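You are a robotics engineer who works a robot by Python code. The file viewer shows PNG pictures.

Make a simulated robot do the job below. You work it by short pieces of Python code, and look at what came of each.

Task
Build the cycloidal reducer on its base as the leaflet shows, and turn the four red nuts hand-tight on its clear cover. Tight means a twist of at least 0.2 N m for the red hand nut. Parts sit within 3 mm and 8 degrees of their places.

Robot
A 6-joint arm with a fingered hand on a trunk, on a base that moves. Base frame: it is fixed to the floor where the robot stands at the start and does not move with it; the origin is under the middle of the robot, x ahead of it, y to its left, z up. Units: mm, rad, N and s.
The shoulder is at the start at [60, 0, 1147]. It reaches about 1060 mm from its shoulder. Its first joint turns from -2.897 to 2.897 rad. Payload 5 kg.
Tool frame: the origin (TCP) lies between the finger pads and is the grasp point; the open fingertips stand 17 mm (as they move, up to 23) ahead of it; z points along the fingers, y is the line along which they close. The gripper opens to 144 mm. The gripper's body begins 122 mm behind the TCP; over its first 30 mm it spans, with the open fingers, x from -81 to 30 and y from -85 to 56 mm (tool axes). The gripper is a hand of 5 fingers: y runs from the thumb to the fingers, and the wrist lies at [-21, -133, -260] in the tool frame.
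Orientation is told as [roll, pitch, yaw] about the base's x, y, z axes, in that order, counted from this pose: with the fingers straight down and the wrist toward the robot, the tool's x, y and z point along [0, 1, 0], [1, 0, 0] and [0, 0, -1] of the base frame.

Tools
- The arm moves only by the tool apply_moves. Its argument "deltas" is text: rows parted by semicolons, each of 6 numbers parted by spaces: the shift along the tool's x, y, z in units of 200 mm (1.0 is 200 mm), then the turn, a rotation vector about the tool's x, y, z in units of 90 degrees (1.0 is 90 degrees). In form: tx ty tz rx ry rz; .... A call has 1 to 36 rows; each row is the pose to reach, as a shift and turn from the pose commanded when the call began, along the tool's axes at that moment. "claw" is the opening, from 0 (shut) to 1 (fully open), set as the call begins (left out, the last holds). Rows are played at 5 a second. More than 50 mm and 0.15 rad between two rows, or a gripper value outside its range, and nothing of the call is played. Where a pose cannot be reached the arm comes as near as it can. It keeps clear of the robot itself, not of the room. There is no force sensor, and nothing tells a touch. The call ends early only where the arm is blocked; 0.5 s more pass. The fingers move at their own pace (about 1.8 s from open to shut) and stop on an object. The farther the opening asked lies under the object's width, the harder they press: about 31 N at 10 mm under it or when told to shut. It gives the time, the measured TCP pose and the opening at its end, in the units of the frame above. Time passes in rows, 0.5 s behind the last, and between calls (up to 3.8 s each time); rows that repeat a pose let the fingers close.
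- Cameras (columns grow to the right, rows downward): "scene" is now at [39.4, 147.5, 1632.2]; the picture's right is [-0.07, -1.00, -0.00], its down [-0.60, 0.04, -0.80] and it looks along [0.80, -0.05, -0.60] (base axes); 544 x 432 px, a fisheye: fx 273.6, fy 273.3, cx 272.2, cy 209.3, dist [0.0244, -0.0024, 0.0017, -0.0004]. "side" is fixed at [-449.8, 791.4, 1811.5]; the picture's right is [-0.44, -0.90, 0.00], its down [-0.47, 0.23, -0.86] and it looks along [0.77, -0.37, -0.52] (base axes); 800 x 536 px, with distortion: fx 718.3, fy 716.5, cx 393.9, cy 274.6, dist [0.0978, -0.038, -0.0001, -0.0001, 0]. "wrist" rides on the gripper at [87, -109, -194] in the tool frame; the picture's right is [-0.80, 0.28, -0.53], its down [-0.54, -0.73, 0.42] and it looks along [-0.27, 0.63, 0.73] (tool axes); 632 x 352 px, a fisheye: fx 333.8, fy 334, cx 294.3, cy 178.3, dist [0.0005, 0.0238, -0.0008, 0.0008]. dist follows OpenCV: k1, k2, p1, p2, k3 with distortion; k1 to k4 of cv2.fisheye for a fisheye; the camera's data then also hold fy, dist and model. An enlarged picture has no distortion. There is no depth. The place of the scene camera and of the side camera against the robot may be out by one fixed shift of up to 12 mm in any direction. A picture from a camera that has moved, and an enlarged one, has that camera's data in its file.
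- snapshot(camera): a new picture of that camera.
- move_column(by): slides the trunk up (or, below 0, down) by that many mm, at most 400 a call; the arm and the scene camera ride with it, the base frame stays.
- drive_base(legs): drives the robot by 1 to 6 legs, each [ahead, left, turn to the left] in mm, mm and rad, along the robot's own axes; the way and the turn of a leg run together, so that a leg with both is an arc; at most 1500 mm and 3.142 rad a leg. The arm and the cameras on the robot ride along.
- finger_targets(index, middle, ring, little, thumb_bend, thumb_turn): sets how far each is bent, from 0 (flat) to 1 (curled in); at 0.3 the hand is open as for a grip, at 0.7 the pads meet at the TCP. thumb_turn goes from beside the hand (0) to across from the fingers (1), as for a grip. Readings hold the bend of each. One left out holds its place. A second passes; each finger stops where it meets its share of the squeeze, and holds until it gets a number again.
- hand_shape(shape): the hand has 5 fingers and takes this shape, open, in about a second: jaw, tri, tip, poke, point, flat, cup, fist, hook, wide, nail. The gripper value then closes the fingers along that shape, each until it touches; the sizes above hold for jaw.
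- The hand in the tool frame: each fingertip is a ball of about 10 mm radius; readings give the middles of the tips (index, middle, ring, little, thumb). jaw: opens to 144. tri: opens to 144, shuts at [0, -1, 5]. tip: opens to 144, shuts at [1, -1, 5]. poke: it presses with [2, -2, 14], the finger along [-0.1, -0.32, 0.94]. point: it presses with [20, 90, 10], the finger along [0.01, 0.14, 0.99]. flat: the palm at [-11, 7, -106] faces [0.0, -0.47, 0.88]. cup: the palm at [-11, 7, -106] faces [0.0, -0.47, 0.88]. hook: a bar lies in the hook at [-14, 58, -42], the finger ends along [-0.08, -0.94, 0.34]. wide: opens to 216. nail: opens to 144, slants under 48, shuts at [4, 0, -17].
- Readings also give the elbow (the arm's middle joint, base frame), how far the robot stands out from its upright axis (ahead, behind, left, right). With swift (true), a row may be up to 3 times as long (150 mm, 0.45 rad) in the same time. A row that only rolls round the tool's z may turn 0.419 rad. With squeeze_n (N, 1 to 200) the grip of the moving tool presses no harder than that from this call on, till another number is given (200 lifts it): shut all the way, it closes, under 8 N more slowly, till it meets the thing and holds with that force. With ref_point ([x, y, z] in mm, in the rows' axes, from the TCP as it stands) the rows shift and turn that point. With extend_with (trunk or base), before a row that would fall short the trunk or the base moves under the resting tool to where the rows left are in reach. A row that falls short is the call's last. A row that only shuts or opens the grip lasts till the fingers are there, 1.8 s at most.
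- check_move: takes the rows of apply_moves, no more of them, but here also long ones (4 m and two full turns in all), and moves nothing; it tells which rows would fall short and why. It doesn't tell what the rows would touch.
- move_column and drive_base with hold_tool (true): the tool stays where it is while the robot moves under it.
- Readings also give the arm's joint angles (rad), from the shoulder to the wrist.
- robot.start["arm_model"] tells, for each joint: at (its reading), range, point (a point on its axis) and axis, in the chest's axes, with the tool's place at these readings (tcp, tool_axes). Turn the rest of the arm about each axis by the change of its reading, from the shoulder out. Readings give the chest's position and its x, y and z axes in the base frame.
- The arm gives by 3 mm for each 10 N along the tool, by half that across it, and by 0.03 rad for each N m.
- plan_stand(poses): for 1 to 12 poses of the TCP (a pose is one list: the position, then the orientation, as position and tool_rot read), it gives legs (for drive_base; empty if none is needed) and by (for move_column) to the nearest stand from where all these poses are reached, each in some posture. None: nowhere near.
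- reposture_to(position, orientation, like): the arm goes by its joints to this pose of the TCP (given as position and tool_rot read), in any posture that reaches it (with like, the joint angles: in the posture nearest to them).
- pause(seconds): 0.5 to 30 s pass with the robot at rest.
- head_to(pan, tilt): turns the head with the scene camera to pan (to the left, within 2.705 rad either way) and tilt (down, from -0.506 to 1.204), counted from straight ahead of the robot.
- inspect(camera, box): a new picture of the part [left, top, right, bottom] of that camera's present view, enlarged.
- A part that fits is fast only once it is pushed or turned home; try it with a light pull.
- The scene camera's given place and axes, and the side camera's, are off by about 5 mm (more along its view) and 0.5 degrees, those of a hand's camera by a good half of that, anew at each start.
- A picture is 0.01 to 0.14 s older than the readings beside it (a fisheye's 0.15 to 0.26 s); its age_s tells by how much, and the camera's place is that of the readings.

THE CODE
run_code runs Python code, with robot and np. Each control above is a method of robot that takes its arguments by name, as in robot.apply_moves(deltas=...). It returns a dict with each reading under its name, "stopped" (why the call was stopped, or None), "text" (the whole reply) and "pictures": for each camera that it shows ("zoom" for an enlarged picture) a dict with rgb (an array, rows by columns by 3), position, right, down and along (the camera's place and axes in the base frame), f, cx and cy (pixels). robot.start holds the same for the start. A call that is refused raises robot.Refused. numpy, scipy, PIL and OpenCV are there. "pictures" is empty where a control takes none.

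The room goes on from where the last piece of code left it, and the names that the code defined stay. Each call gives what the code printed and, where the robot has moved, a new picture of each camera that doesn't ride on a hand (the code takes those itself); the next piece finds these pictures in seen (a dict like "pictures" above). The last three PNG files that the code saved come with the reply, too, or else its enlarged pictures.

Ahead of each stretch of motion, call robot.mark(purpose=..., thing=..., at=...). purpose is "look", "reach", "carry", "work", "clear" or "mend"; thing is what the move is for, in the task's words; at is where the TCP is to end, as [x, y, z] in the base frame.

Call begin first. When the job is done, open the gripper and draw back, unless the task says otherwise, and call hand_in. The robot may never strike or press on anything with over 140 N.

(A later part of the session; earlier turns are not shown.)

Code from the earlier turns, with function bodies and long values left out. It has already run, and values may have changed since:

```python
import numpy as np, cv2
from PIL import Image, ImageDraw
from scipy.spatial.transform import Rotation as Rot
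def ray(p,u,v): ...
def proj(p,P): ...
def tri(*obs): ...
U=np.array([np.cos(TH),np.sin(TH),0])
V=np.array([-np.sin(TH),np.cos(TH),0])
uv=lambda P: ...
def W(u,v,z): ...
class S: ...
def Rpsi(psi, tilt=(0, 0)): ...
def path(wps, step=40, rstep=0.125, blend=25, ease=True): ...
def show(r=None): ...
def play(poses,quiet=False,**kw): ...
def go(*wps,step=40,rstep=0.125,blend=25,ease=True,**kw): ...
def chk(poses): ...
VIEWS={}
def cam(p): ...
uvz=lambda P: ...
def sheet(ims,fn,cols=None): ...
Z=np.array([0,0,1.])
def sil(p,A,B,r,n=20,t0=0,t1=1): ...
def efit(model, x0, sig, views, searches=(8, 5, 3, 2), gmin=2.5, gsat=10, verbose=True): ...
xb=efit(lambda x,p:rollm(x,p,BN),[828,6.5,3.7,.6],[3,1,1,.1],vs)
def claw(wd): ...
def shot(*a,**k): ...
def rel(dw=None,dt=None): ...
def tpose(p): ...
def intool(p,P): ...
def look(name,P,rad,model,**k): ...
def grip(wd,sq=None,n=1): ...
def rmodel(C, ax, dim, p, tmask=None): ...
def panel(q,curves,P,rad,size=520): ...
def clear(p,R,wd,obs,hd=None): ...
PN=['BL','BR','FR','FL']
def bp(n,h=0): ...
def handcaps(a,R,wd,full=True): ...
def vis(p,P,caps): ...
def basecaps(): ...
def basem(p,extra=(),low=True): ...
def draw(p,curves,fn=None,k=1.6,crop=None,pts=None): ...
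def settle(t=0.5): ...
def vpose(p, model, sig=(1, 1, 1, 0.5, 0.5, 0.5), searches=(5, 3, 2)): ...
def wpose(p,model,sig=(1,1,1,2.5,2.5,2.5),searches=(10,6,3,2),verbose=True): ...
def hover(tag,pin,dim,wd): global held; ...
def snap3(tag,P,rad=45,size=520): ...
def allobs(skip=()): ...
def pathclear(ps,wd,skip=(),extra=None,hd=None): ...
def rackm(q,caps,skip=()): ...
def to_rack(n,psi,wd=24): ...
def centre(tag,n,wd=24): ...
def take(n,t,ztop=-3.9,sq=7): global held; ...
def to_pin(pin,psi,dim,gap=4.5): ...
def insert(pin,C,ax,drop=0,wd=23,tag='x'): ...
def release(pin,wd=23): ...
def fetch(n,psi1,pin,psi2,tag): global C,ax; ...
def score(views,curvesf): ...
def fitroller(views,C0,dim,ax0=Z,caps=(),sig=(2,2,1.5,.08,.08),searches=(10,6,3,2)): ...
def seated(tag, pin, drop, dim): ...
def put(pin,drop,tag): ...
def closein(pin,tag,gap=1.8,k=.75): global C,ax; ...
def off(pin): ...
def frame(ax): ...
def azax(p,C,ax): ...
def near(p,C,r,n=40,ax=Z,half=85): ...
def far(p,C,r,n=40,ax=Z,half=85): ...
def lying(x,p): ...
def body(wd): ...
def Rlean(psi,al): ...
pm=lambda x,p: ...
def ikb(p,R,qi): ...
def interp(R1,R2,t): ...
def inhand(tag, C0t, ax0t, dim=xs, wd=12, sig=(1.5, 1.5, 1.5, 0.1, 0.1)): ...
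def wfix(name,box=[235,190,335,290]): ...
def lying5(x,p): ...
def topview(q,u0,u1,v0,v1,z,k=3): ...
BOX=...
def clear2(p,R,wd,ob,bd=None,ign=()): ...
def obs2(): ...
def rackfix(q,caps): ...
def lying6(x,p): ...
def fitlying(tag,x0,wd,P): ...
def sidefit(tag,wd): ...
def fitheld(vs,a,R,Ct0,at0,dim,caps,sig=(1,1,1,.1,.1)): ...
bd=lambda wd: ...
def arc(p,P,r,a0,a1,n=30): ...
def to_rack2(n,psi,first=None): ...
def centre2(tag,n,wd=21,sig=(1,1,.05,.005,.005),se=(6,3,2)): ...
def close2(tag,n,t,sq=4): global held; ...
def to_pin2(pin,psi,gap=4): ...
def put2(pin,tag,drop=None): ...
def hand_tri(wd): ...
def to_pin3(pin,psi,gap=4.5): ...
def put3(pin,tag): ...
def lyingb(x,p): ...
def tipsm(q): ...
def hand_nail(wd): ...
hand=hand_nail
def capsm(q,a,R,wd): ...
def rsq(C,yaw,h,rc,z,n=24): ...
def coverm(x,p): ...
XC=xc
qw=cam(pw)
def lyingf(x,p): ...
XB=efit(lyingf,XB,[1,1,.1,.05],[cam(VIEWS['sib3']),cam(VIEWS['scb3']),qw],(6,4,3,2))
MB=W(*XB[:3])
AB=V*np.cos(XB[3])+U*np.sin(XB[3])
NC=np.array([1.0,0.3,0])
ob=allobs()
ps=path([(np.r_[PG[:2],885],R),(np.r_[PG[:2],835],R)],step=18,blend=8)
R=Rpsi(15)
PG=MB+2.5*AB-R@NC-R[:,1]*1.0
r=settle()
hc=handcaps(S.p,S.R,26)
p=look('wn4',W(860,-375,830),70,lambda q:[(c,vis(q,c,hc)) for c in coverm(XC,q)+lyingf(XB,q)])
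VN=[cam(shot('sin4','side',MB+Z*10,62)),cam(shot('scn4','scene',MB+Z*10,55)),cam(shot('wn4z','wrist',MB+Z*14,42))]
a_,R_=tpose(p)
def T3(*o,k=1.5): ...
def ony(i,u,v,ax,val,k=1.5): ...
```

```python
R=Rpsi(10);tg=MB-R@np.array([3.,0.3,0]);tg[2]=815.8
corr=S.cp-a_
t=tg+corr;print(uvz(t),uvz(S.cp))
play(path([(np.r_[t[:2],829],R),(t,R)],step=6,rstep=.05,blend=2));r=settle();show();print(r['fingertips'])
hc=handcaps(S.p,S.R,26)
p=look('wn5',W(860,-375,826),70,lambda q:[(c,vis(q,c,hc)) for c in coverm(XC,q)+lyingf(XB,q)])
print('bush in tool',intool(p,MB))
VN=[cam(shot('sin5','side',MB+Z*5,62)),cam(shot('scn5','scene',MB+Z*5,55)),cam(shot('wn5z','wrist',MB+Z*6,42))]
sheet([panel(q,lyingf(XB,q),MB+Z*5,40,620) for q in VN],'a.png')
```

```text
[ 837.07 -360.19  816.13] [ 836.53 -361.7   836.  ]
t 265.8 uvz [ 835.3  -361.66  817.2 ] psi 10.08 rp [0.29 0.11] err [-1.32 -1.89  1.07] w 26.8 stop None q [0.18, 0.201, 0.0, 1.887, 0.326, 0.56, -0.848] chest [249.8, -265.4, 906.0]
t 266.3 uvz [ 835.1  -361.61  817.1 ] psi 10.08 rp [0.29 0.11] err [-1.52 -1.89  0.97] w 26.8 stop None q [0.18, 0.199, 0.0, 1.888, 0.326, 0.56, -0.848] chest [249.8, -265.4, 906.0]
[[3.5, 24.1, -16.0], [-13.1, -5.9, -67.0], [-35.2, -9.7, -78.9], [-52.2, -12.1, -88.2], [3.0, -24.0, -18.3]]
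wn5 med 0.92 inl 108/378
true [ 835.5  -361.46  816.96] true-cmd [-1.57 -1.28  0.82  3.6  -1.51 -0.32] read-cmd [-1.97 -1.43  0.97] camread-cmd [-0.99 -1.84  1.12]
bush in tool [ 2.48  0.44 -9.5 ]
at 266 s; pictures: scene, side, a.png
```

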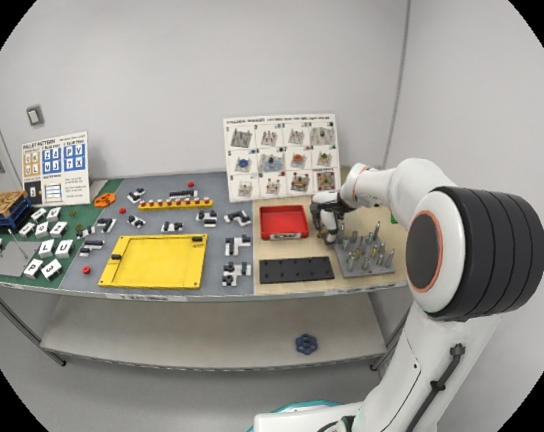

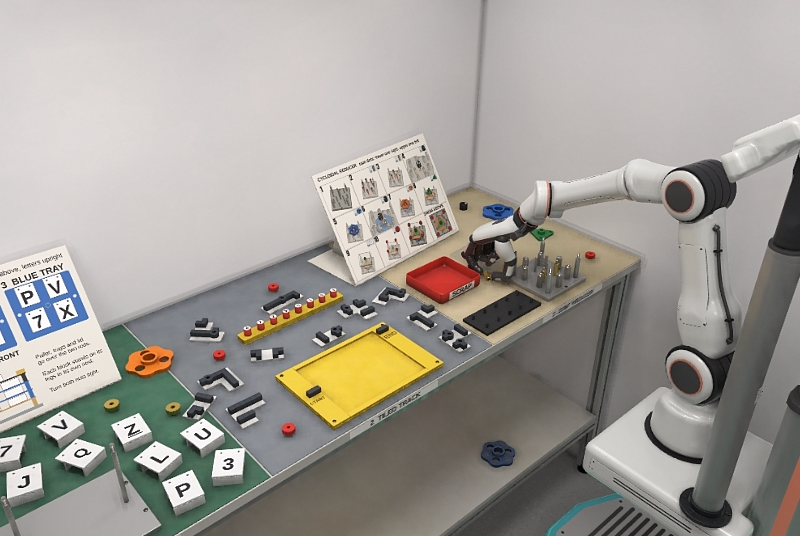

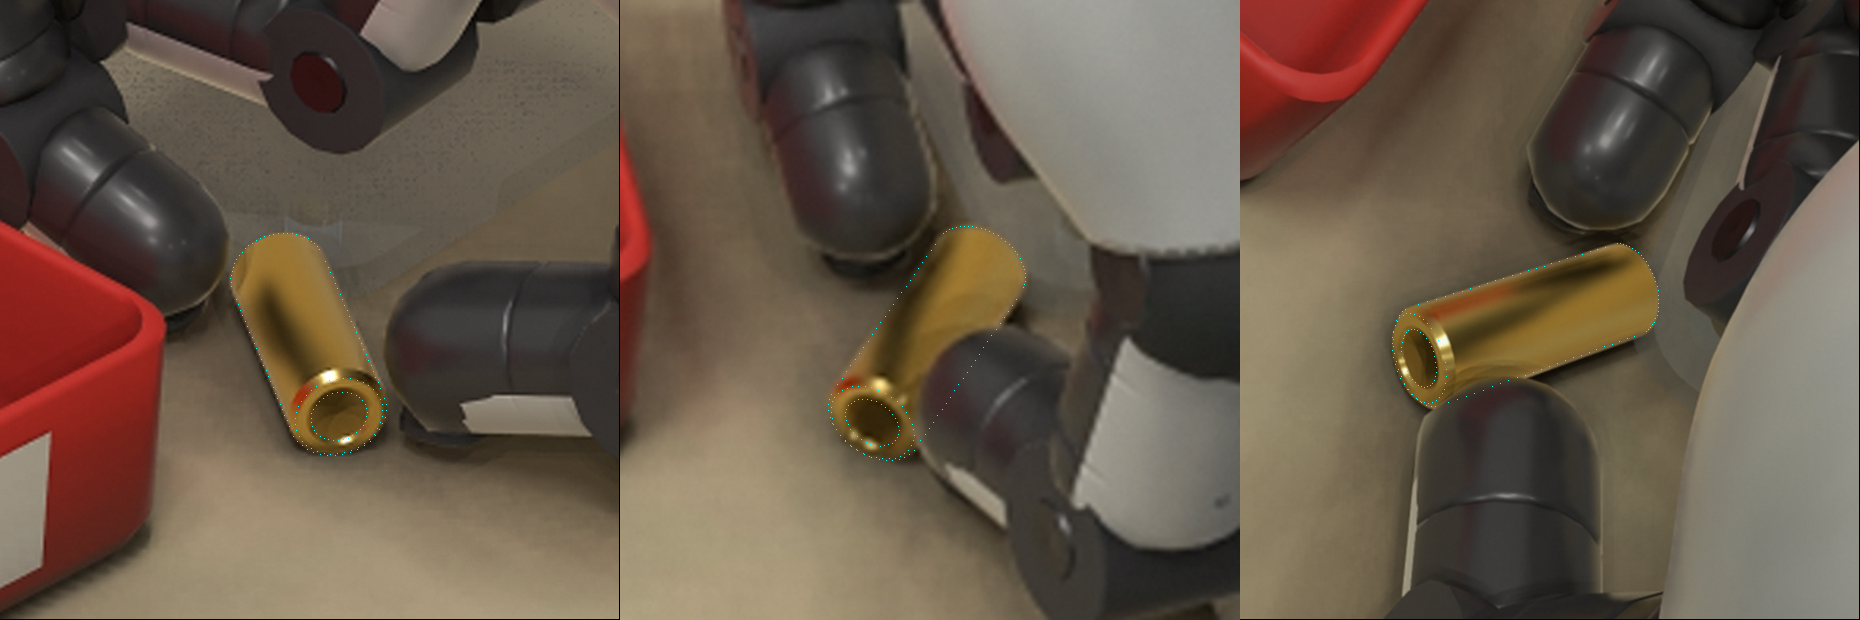

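```python
grip(0,5);r=settle();show();print(r['fingertips'],r['bend'])
VN=snap3('n6',MB+Z*5,40,620)
```

```text
t 267.2 uvz [ 835.1  -361.61  817.1 ] psi 10.08 rp [0.29 0.11] err [-1.52 -1.89  0.97] w 10.2 stop None q [0.18, 0.199, 0.0, 1.888, 0.326, 0.56, -0.848] chest [249.8, -265.4, 906.0]
[4.7, 14.0, -15.3] [3.2, -17.1, -17.6]
t 267.7 uvz [ 835.1  -361.61  817.2 ] psi 10.08 rp [0.29 0.11] err [-1.52 -1.89  1.07] w 7.5 stop None q [0.18, 0.199, 0.0, 1.888, 0.326, 0.56, -0.848] chest [249.8, -265.4, 906.0]
[[4.9, 12.7, -16.2], [-11.6, -5.8, -71.1], [-35.1, -9.7, -81.9], [-50.9, -10.8, -91.0], [3.2, -15.7, -18.4]] [0.74, 0.95, 0.97, 0.98, 0.52, 1.0]
at 268 s; pictures: scene, side, a.png
```

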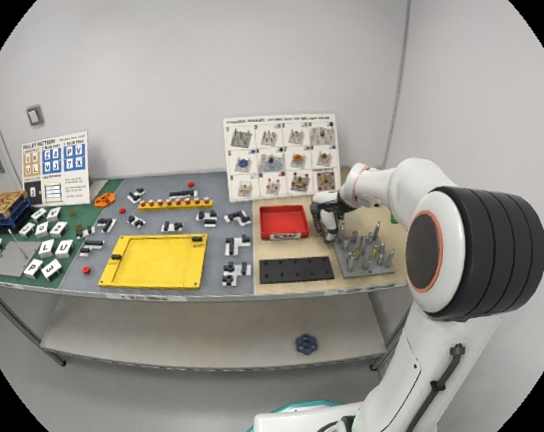

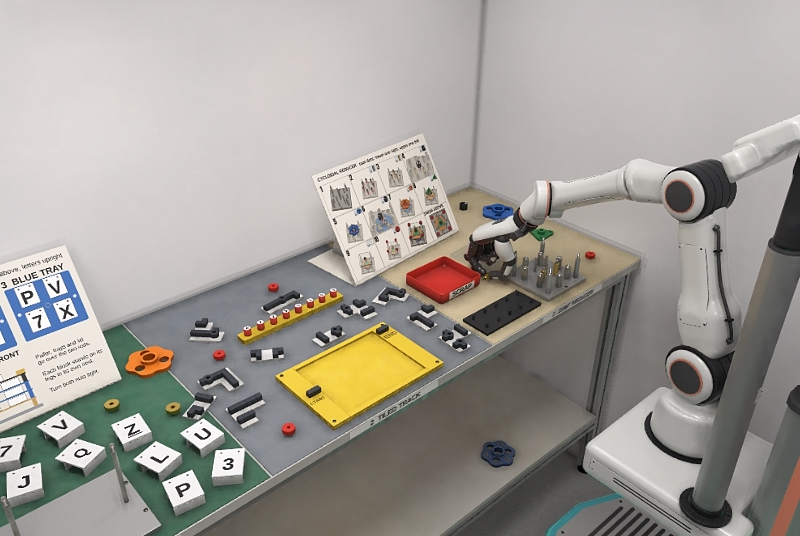

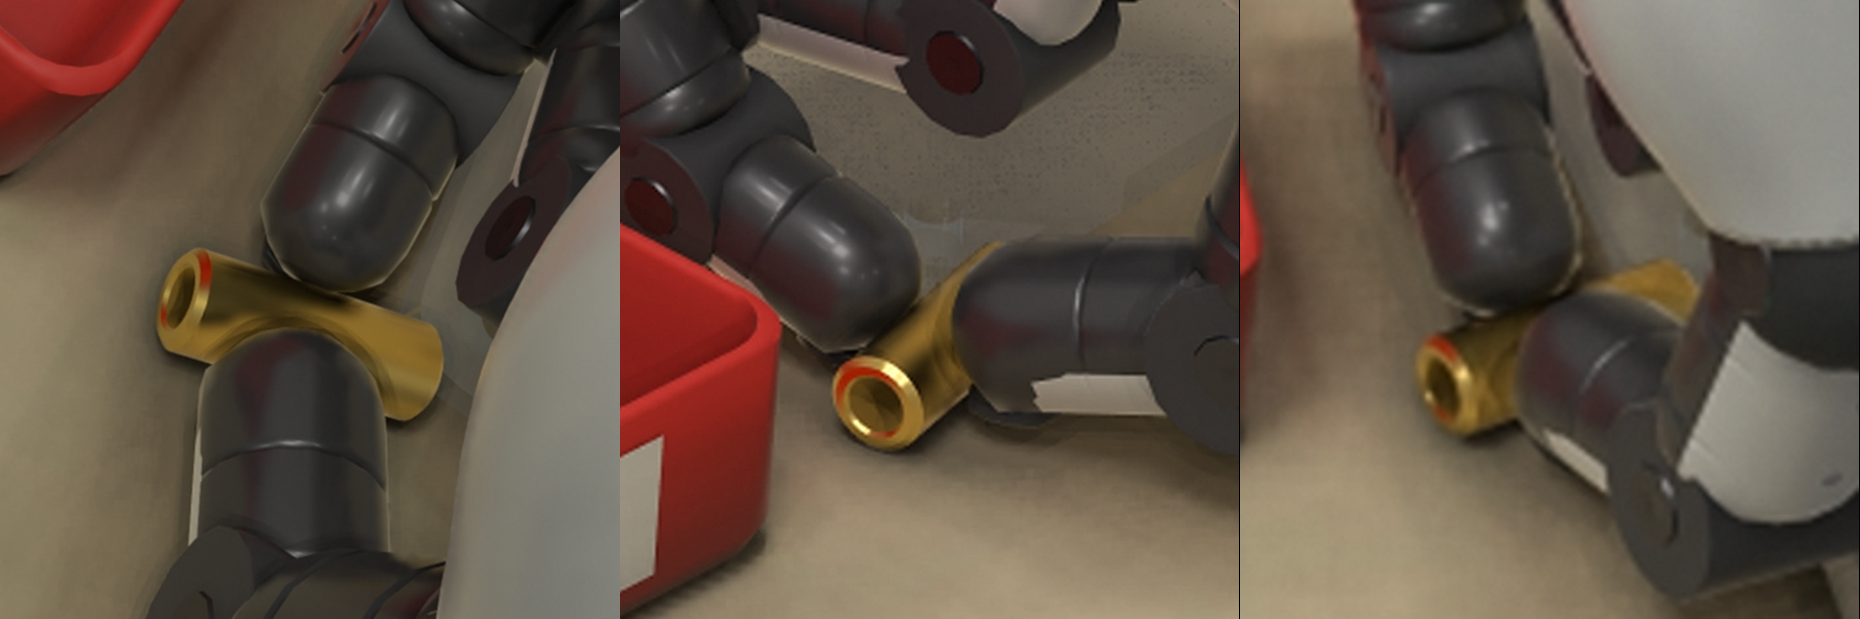

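```python
hc=handcaps(S.p,S.R,7)
p=look('wn6b',W(860,-375,826),70,lambda q:[(c,vis(q,c,hc)) for c in coverm(XC,q)])
VN=[cam(VIEWS[n]) for n in('wrn6','sin6','scn6')]
def fitfree(vs,C0,ax0,caps,sig=(2,2,2,.1,.1),se=(14,8,5,3,2)):
    # C0: centre of the end that faces the cameras
    e1,e2,_=frame(ax0);f=lambda x:(C0+x[:3],(ax0+e1*x[3]+e2*x[4])/np.linalg.norm(ax0+e1*x[3]+e2*x[4]))
    M={id(q):[vis(q,c,caps) for c in rmodel(C0,ax0,xb,q)] for q in vs}
    x=efit(lambda x,q:list(zip(rmodel(*f(x),xb,q),M[id(q)])),np.zeros(5),sig,vs,se);return f(x)
E,e=tri((VN[0],np.array(proj(VN[0],MB+Z*5))+(np.array([183,295])-310)*(2*VN[0]['f']*40*.97/np.dot(MB+Z*5-VN[0]['position'],VN[0]['along']))/620),(VN[1],np.array(proj(VN[1],MB+Z*5))+(np.array([875-620,405])-310)*(2*VN[1]['f']*40*.97/np.dot(MB+Z*5-VN[1]['position'],VN[1]['along']))/620))
print(uvz(E),e,intool(p,E))
a_,R_=tpose(p);ax0=R_@np.array([1,-.15,0]);ax0/=np.linalg.norm(ax0)
E,ax=fitfree(VN,E,ax0,[(x,y,r-2) for x,y,r in hc]);print('end',uvz(E),intool(p,E),'axis',R_.T@ax,'other end',intool(p,E-36*ax))
sheet([panel(q,rmodel(E,ax,xb,q),MB+Z*5,40,620) for q in VN],'a.png')
```

```text
wn6b med 0.98 inl 5/204
true [ 835.99 -362.15  817.32] true-cmd [-1.08 -1.96  1.18  3.8  -1.14 -0.33] read-cmd [-1.97 -1.43  1.07] camread-cmd [-1.03 -1.92  1.2 ]
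[ 830.64 -345.6   824.49] [1.0, 1.0] [17.25 -2.38 -7.13]
wrn6 med 0.94 inl 48/174; sin6 med 0.99 inl 69/174; scn6 med 0.80 inl 79/174
end [ 830.98 -345.15  824.41] [17.63 -1.97 -7.05] axis [ 0.99 -0.1   0.  ] other end [-18.18   1.72  -7.19]
at 268 s; pictures: a.png
```

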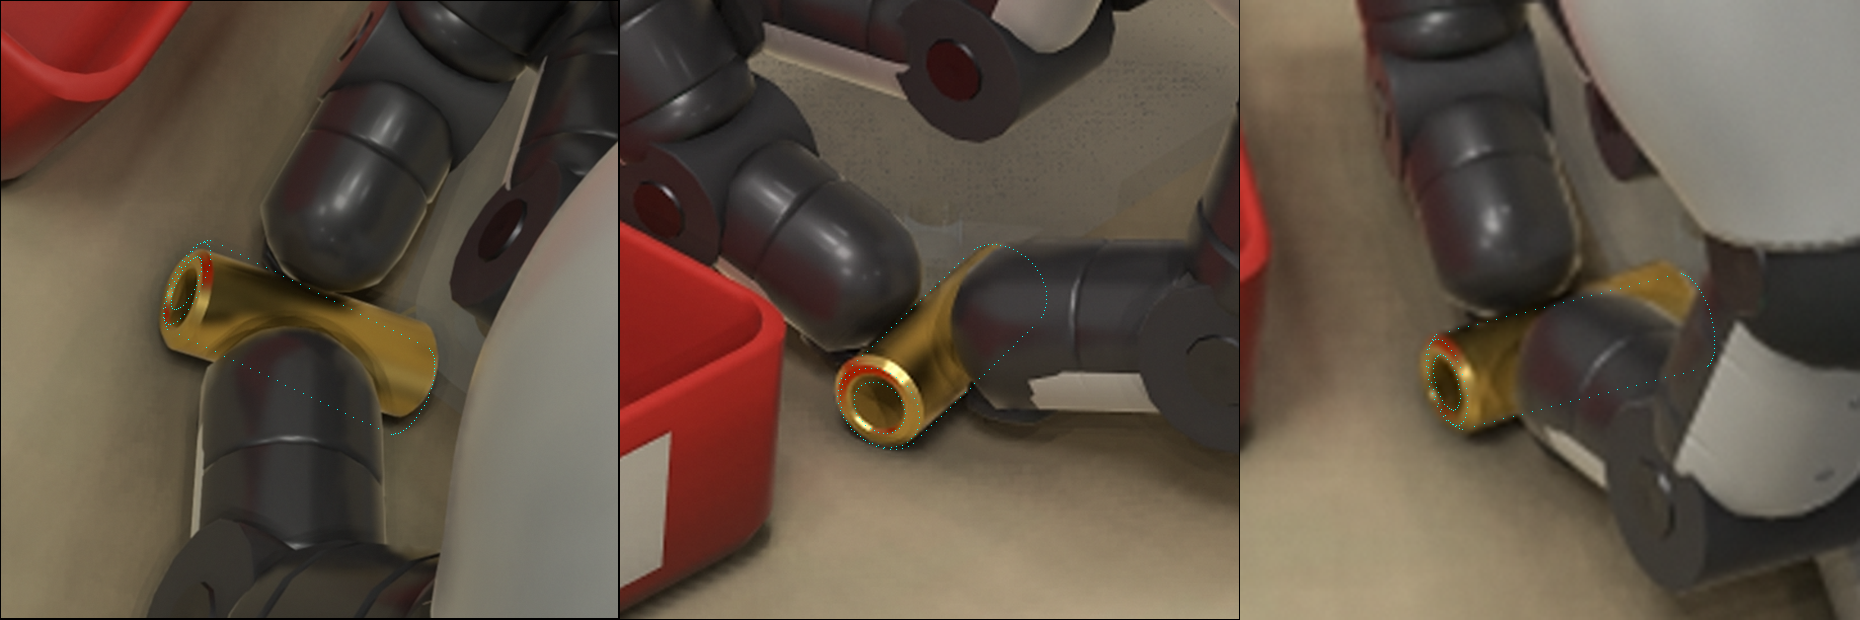

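```python
Image.fromarray(wfix('kn0',[230,170,350,290])['rgb']).resize((520,520)).save('b.png')
play([(rel(Z*4),S.cR),(rel(Z*11),S.cR),(rel(Z*15),S.cR)]);r=settle();show();print(r['fingertips'],r['bend'])
VN=snap3('n7',MB+Z*17,40,620)
Image.fromarray(wfix('kn1',[230,170,350,290])['rgb']).resize((520,520)).save('c.png')
```

```text
t 268.7 uvz [ 834.93 -361.87  831.5 ] psi 10.08 rp [0.17 0.11] err [-1.62 -2.19  0.37] w 5.3 stop None q [0.18, 0.183, 0.0, 1.871, 0.29, 0.595, -0.827] chest [249.8, -265.4, 906.0]
t 269.2 uvz [ 835.  -362.   831.7] psi 10.08 rp [0.29 0.11] err [-1.52 -2.29  0.57] w 5.3 stop None q [0.18, 0.183, 0.0, 1.871, 0.29, 0.595, -0.827] chest [249.8, -265.4, 906.0]
[[4.9, 10.7, -16.5], [-11.5, -4.0, -80.6], [-36.1, -8.4, -90.3], [-52.0, -8.0, -98.3], [3.2, -15.7, -18.4]] [0.74, 0.99, 1.0, 1.0, 0.53, 1.0]
at 269 s; pictures: scene, side, b.png, a.png, c.png
```

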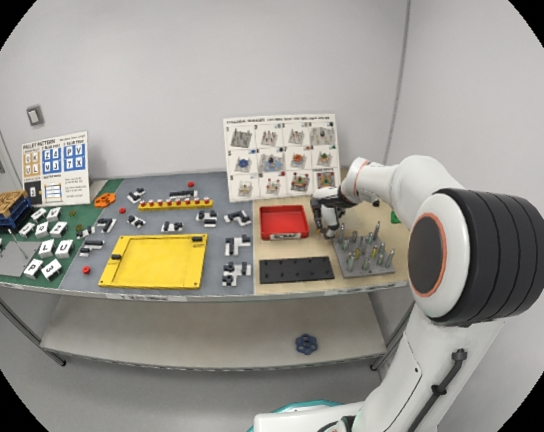

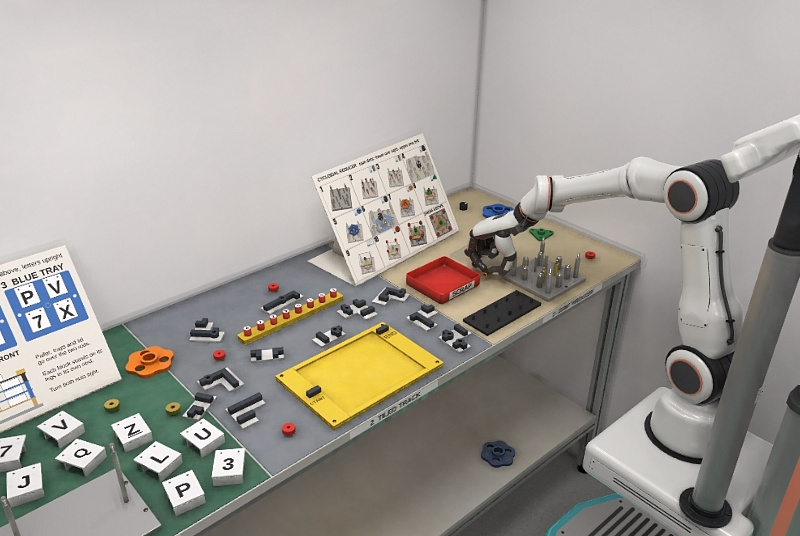

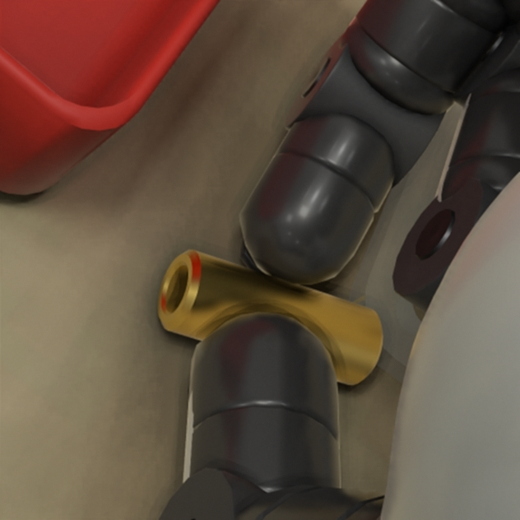

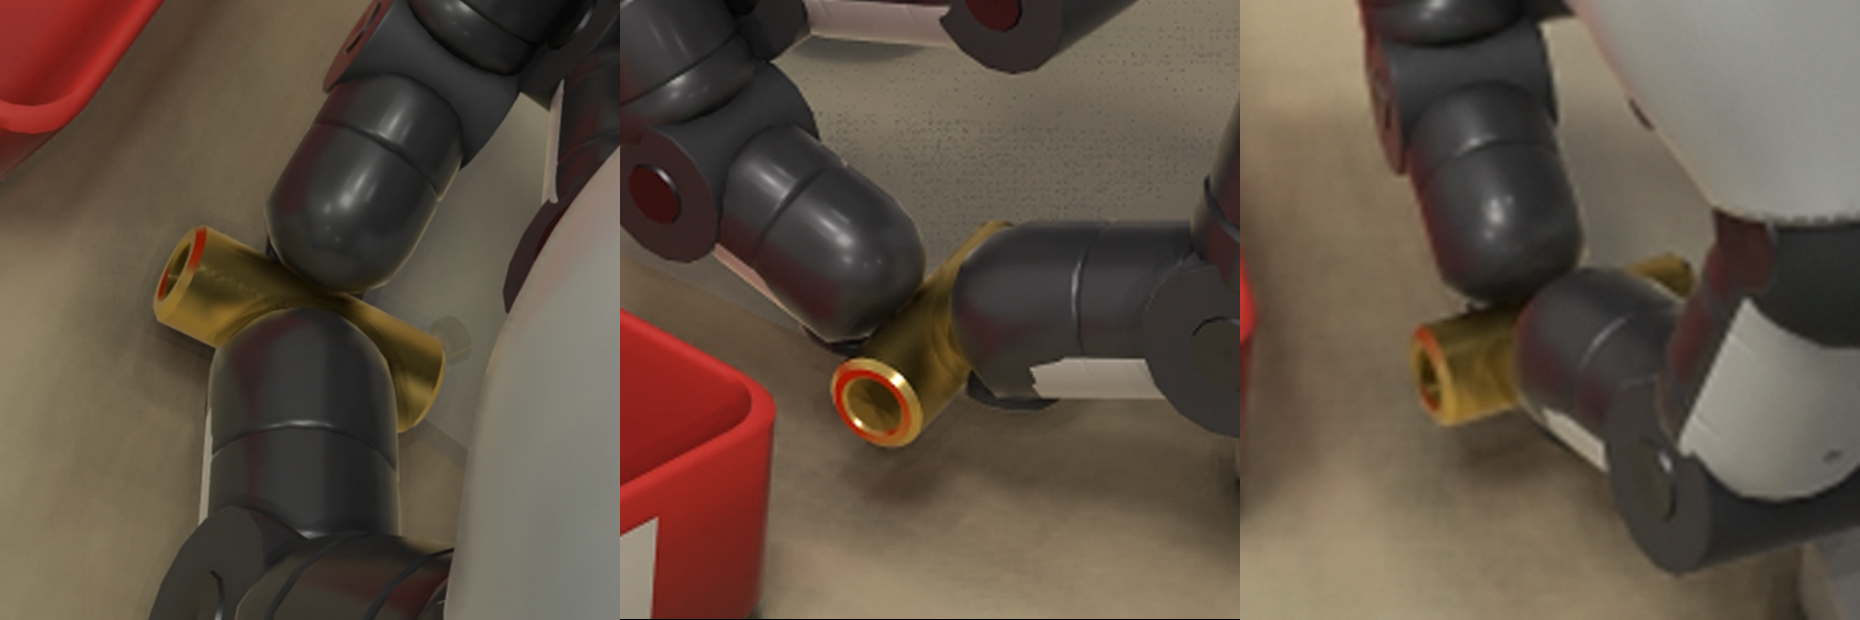

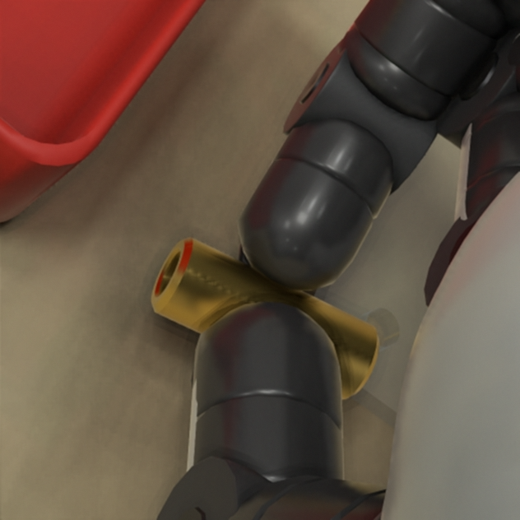

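```python
def hfit(vs,E0,ax0,wd=5,show_=True,fn='a.png',rad=40):
    # fit of the held bush in the tool frame of the wrist picture; side and scene are shifted onto it
    q0=vs[0];a,R=q0['tp'],q0['tR'];hc=[(x,y,r-1.5) for x,y,r in handcaps(a,R,wd)]
    E=a+R@E0;ax=R@ax0;e1,e2,_=frame(ax);f=lambda x:(E+x[:3],(ax+e1*x[3]+e2*x[4])/np.linalg.norm(ax+e1*x[3]+e2*x[4]))
    M={id(q):[vis(q,c,hc) for c in rmodel(E,ax,xb,q)] for q in vs}
    def mod(x,q):
        C,A=f(x);C=C+(0 if q is q0 else x[5:8]);return list(zip(rmodel(C,A,xb,q),M[id(q)]))
    best=None
    for d in ([0,0,0],[1,0,0],[-1,0,0],[0,1,0],[0,-1,0],[0,0,1],[0,0,-1]):
        x=efit(mod,np.r_[R@np.array(d,float),0,0,0,0,0],[1,1,1,.04,.04,.2,.2,.2],vs,(14,8,5,3,2),verbose=False);sc=score(vs,lambda q:mod(x,q))
        if best is None or sc>best[0]: best=(sc,x)
    x=efit(mod,best[1],[1,1,1,.04,.04,.2,.2,.2],vs,(3,2));C,A=f(x)
    print('end',R.T@(C-a),'axis',R.T@A,'centre',R.T@(C-18*A-a),'shift',x[5:])
    if show_: sheet([panel(q,mod(x,q),C-18*A,rad,620) for q in vs],fn)
    return R.T@(C-a),R.T@A
HE,HA=hfit(VN,np.array([18.5,-2,-8.5]),np.array([1,-.05,0.]))
```

```text
wrn7 med 0.90 inl 64/174; sin7 med 0.93 inl 74/174; scn7 med 0.77 inl 72/174
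end [19.86 -3.28 -9.  ] axis [ 1.   -0.01  0.04] centre [ 1.88 -3.19 -9.74] shift [-0.08  0.12 -0.03]
at 269 s; pictures: a.png
```

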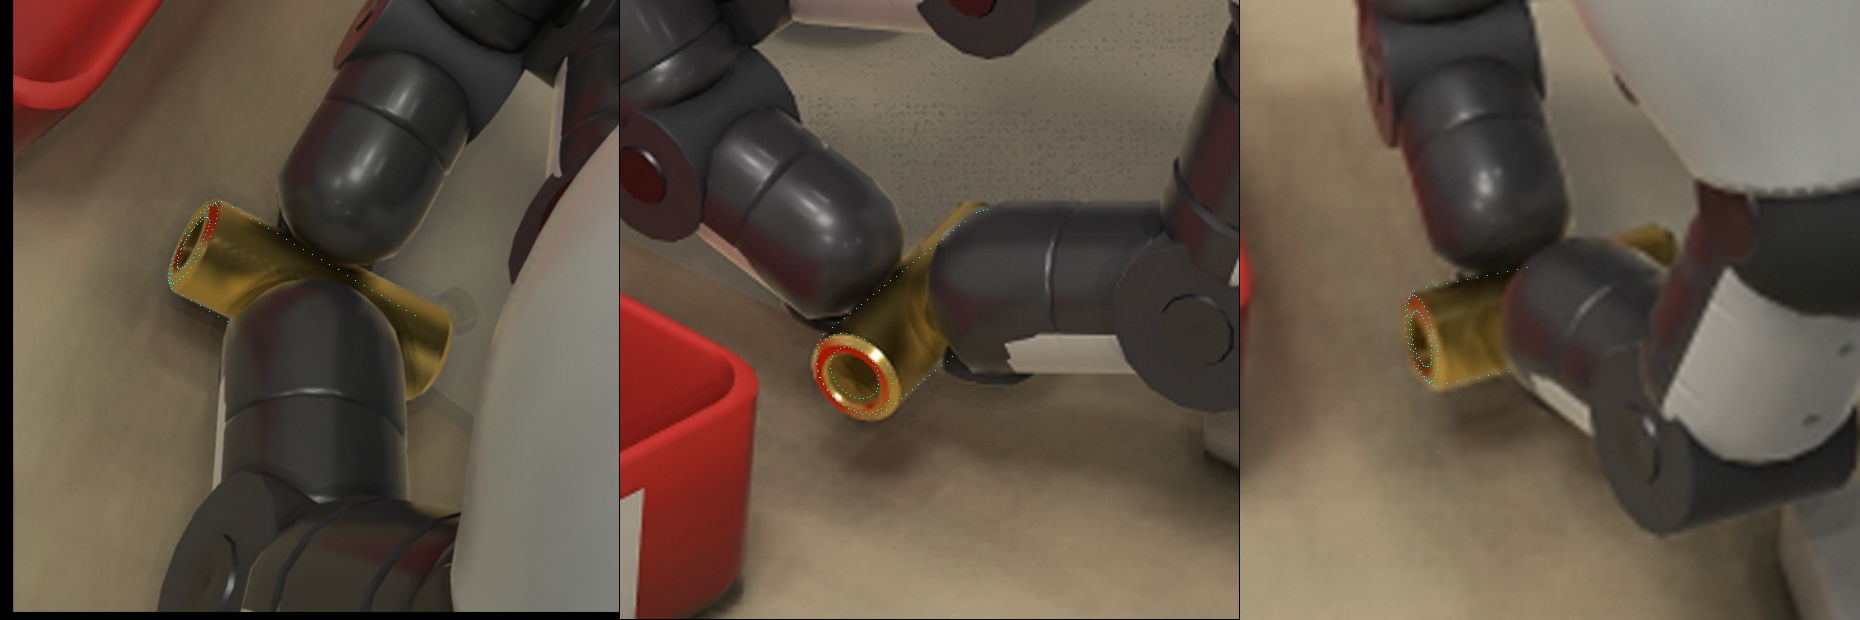

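```python
def alignR(R,a_tool,target):
    a=R@a_tool;v=np.cross(a,target);s=np.linalg.norm(v)
    return Rot.from_rotvec(v/s*np.arctan2(s,np.dot(a,target))).as_matrix()@R if s>1e-9 else R
BOX['bench']=(622,1245,-735,1500,820.5)
def clear3(p,R,wd,ob,extra=(),ign=()):
    bd=lambda w:body(w)+list(extra);best=clear(p,R,wd,ob,bd) if ob else (1e9,)
    for i,(a,b,r) in enumerate(bd(wd)):
        P=(np.array(a)+np.linspace(0,1,12)[:,None]*(np.array(b,float)-a))@R.T+p;u=P@U;v=P@V
        for n,B in BOX.items():
            if n in ign: continue
            d=np.sqrt(np.maximum(0,np.maximum(B[0]-u,u-B[1]))**2+np.maximum(0,np.maximum(B[2]-v,v-B[3]))**2+np.maximum(0,P[:,2]-B[4])**2).min()-r
            if d<best[0]: best=(round(d,1),n,i)
        d=(v+735).min()-r
        if d<best[0]: best=(round(d,1),'wall',i)
        # leaflet: a plane that leans back
        m=(v>-500-r)&(v<-60+r)
        if m.any():
            nrm=np.array([-265.,145.]);nrm/=np.linalg.norm(nrm);s_=((u-1020)*nrm[0]+(P[:,2]-820)*nrm[1])[m];zz=P[m,2];s_=s_[zz<1090+r+np.maximum(s_,0)*.5]
            if len(s_) and s_.min()-r<best[0]: best=(round(s_.min()-r,1),'leaflet',i)
    return best
def pclear(ps,wd,ob,extra=(),ign=(),skip0=0):
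    best=(1e9,);prev=(S.cp,S.cR)
    for k,(p_,R_) in enumerate(ps):
        if k>=skip0:
          for t in (.5,1):
            c=clear3(prev[0]+(p_-prev[0])*t,interp(prev[1],R_,t),wd,ob,extra,ign)
            if c[0]<best[0]: best=c+(k,uvz(p_).round(0))
        prev=(p_,R_)
    return best
HA=np.array([1,-.01,.03]);HA/=np.linalg.norm(HA)
RF=alignR(Rlean(0,-90),HA,-Z);tg=bp('FL',70.3+6)-RF@HE
ps=path([(np.r_[S.cp[:2],900],S.cR),(W(740,-372,950),Rlean(4,-42)),(tg+Z*14+V*8,alignR(Rlean(0,-84),HA,Rlean(0,-84)@HA)),(tg,RF)],step=17,rstep=.085,blend=14)
print(len(ps),uvz(tg),pclear(ps,5,obs2(),[(HE-2*HA,HE-34*HA,6.3)],skip0=3));chk(ps)
robot.mark(purpose='mend',thing='fallen brass bush',at=(tg-Z*18).tolist())
play(ps,quiet=True);r=settle();show();print(r['fingertips'])
VN=snap3('n8',bp('FL',80),45,620)
Image.fromarray(wfix('kn2',[230,170,350,290])['rgb']).resize((520,520)).save('c.png')
```

```text
24 [ 678.83 -415.2   928.85] (np.float64(1.6), 'FLs', 21, 23, array([ 679., -415.,  929.]))
every row is in reach
fingertips at the last pose, as now bent (base frame): [[769.0, -205.0, 925.0], [738.0, -148.0, 943.0], [732.0, -140.0, 968.0], [729.0, -133.0, 984.0], [743.0, -210.0, 926.0]]
t 275.0 uvz [ 675.97 -415.36  928.6 ] psi -0.06 rp [-88.29  -0.34] err [-2.72 -0.91 -0.25] w 5.2 stop None q [-0.482, 0.089, 0.0, 2.388, -2.227, 1.754, 0.393] chest [249.3, -265.1, 906.0]
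[[4.9, 10.7, -16.5], [-11.5, -4.0, -80.6], [-36.1, -8.4, -90.3], [-52.0, -8.0, -98.3], [3.3, -15.2, -18.3]]
at 275 s; pictures: scene, side, a.png, c.png
```

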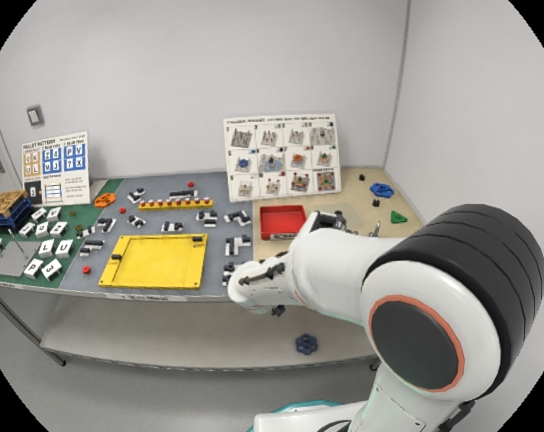

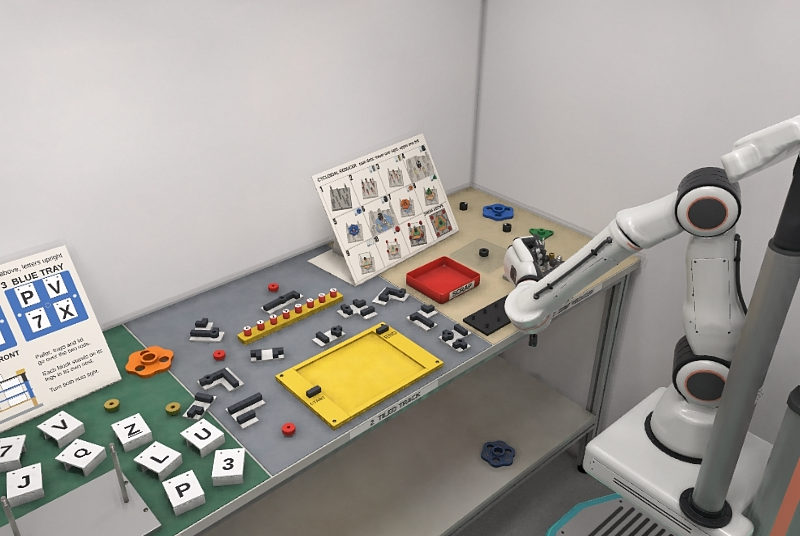

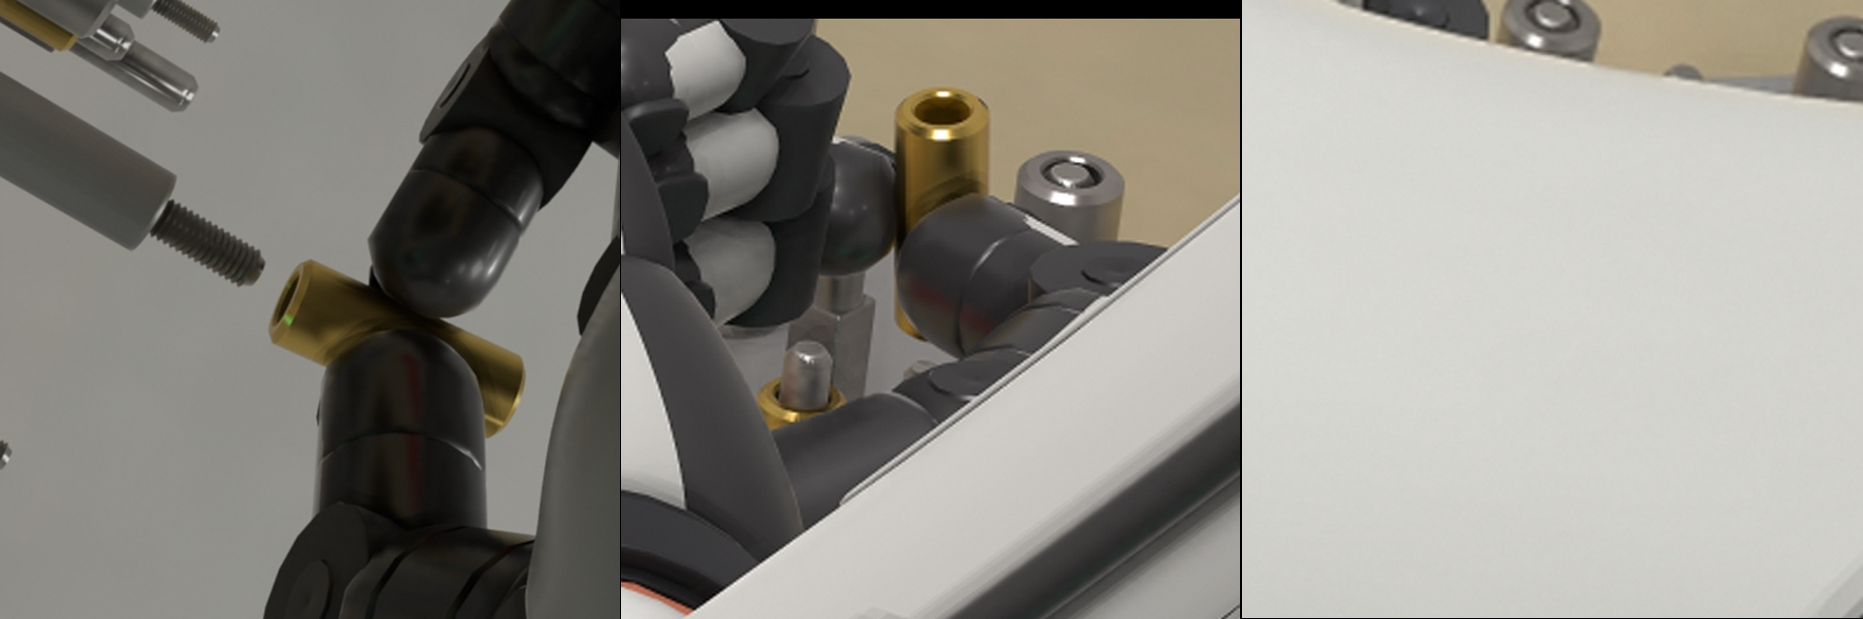

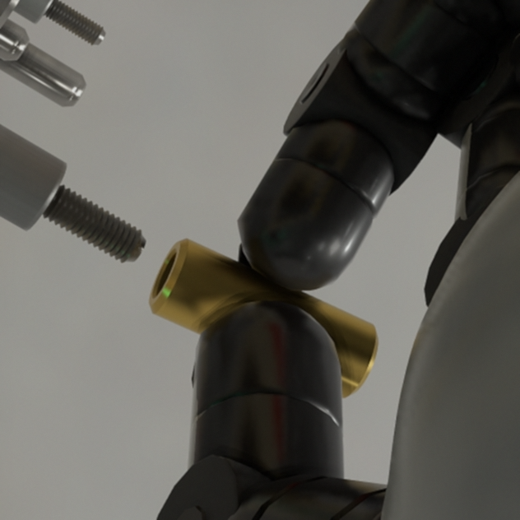

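```python
def postm(q,caps=()):
    o=[];bc=basecaps()
    for n in PN:
        cs=sil(q,bp(n),bp(n,54),5.92,24,.2,.97)+sil(q,bp(n,54),bp(n,70.3),2.85,8,.2,.8)+[near(q,bp(n,54),5.92,16,half=80),near(q,bp(n,70.2),1.9,6,half=50)]
        cp_=[v for k,v in bc.items() if k not in(n,n+'s')]+list(caps);o+=[(c,vis(q,c,cp_)) for c in cs]
    n='shaft';cp_=[v for k,v in bc.items() if k not in(n,n+'s')]+list(caps)
    o+=[(c,vis(q,c,cp_)) for c in sil(q,bp(n,42),bp(n,61),3.7,10,.1,.9)]
    return o
hc=handcaps(S.p,S.R,5)+[(S.p+S.R@HE,S.p+S.R@(HE-36*HA),8)]
p=look('wn9',bp([-40,20],45),105,lambda q:postm(q,hc),sig=(3,3,3,4,4,4),searches=(12,8,5,3,2))
qz=cam(shot('wn9z','wrist',bp('FL',75),40));a_,R_=tpose(p)
qs=vpose(shot('sin9','side',bp('FL',85),62),lambda q:basem(q,hc));print(qs['shift'])
hcc=[(x,y,r-1.5) for x,y,r in handcaps(a_,R_,5)]
E=a_+R_@HE;ax=R_@HA;e1,e2,_=frame(ax);f=lambda x:(E+x[:3],(ax+e1*x[3]+e2*x[4])/np.linalg.norm(ax+e1*x[3]+e2*x[4]))
def both(x,q):
    C,A=f(x)
    if np.dot(q['position']-C,A)<0: C,A=C-36*A,-A
    return rmodel(C,A,xb,q)
vs=[qz,qs];M={id(q):[vis(q,c,hcc) for c in both(np.zeros(5),q)] for q in vs}
x=efit(lambda x,q:list(zip(both(x,q),M[id(q)])),np.zeros(5),[.6,.6,.6,.02,.02],vs,(10,6,3,2));C,A=f(x)
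print('end in tool',R_.T@(C-a_),R_.T@A,'end-stud',uvz(C)-uvz(bp('FL',70.3)),'tilt',uv(-A)*57.3)
sheet([draw(cam(p),postm(cam(p),hc),None,1),panel(qz,list(zip(both(x,qz),M[id(qz)]))+postm(qz,hc),bp('FL',75),38,632),panel(qs,both(x,qs)+basem(qs,hc),bp('FL',85),40,632)],'a.png')
```

```text
wn9 med 0.30 inl 270/334
true [ 678.75 -415.85  930.49] true-cmd [-0.08 -0.65  1.64 -1.07  0.06  3.27] read-cmd [-2.86 -0.16 -0.25] camread-cmd [ 0.41 -0.15  0.82]
[-0.24  0.71]
wn9z med 0.85 inl 69/174; sin9 med 1.03 inl 44/174
end in tool [20.63 -3.33 -8.72] [1.   0.02 0.1 ] end-stud [-0.16 -0.95  6.86] tilt [-1.7   3.89]
at 275 s; pictures: a.png
```

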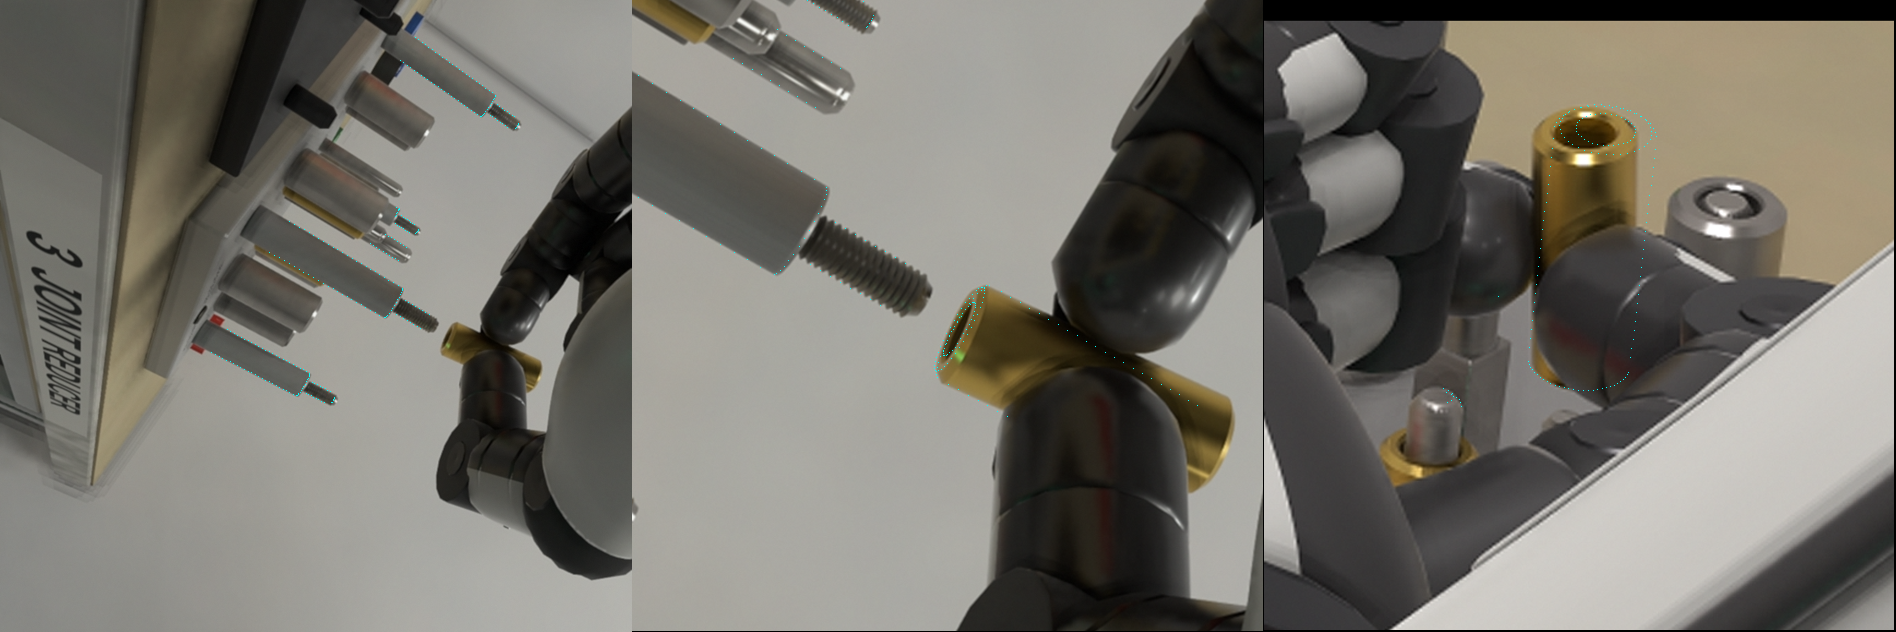

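```python
hcc=[(x,y,r-3.5) for x,y,r in handcaps(a_,R_,5)[:5]]
M={id(q):[vis(q,c,hcc) for c in both(np.zeros(5),q)] for q in vs}
res=[]
for x0 in ([0,0,0,0,0],[0,0,0,.05,0],[0,0,0,-.05,0],[0,0,0,0,.05],[0,0,0,0,-.05]):
    mod=lambda x,q:list(zip(both(x,q),M[id(q)]))
    x=efit(mod,np.array(x0,float),[1,1,1,.04,.04],vs,(16,10,6,3,2),verbose=False);res.append((score(vs,lambda q:mod(x,q)),x))
    C,A=f(x);print(round(res[-1][0]),R_.T@(C-a_),R_.T@A,'end-stud',uvz(C)-uvz(bp('FL',70.3)),'tilt',uv(-A)*57.3)
x=max(res,key=lambda t:t[0])[1];C,A=f(x)
sheet([panel(qz,mod(x,qz)+postm(qz,hc),bp('FL',80),32,800),panel(qs,mod(x,qs)+basem(qs,hc),bp('FL',90),36,800)],'a.png')
```

```text
138 [20.79 -3.1  -7.99] [0.99 0.02 0.14] end-stud [ 0.08 -1.66  6.68] tilt [-1.95  6.32]
129 [20.75 -3.06 -7.99] [0.99 0.05 0.14] end-stud [ 0.11 -1.67  6.72] tilt [-3.51  6.4 ]
182 [20.85 -3.27 -7.79] [ 0.99 -0.03  0.17] end-stud [-0.09 -1.86  6.61] tilt [1.15 8.08]
182 [20.84 -3.26 -7.78] [ 0.98 -0.03  0.17] end-stud [-0.08 -1.87  6.62] tilt [1.11 8.12]
138 [20.76 -3.16 -8.04] [0.99 0.03 0.13] end-stud [ 0.02 -1.62  6.71] tilt [-2.19  5.93]
at 275 s; pictures: a.png
```

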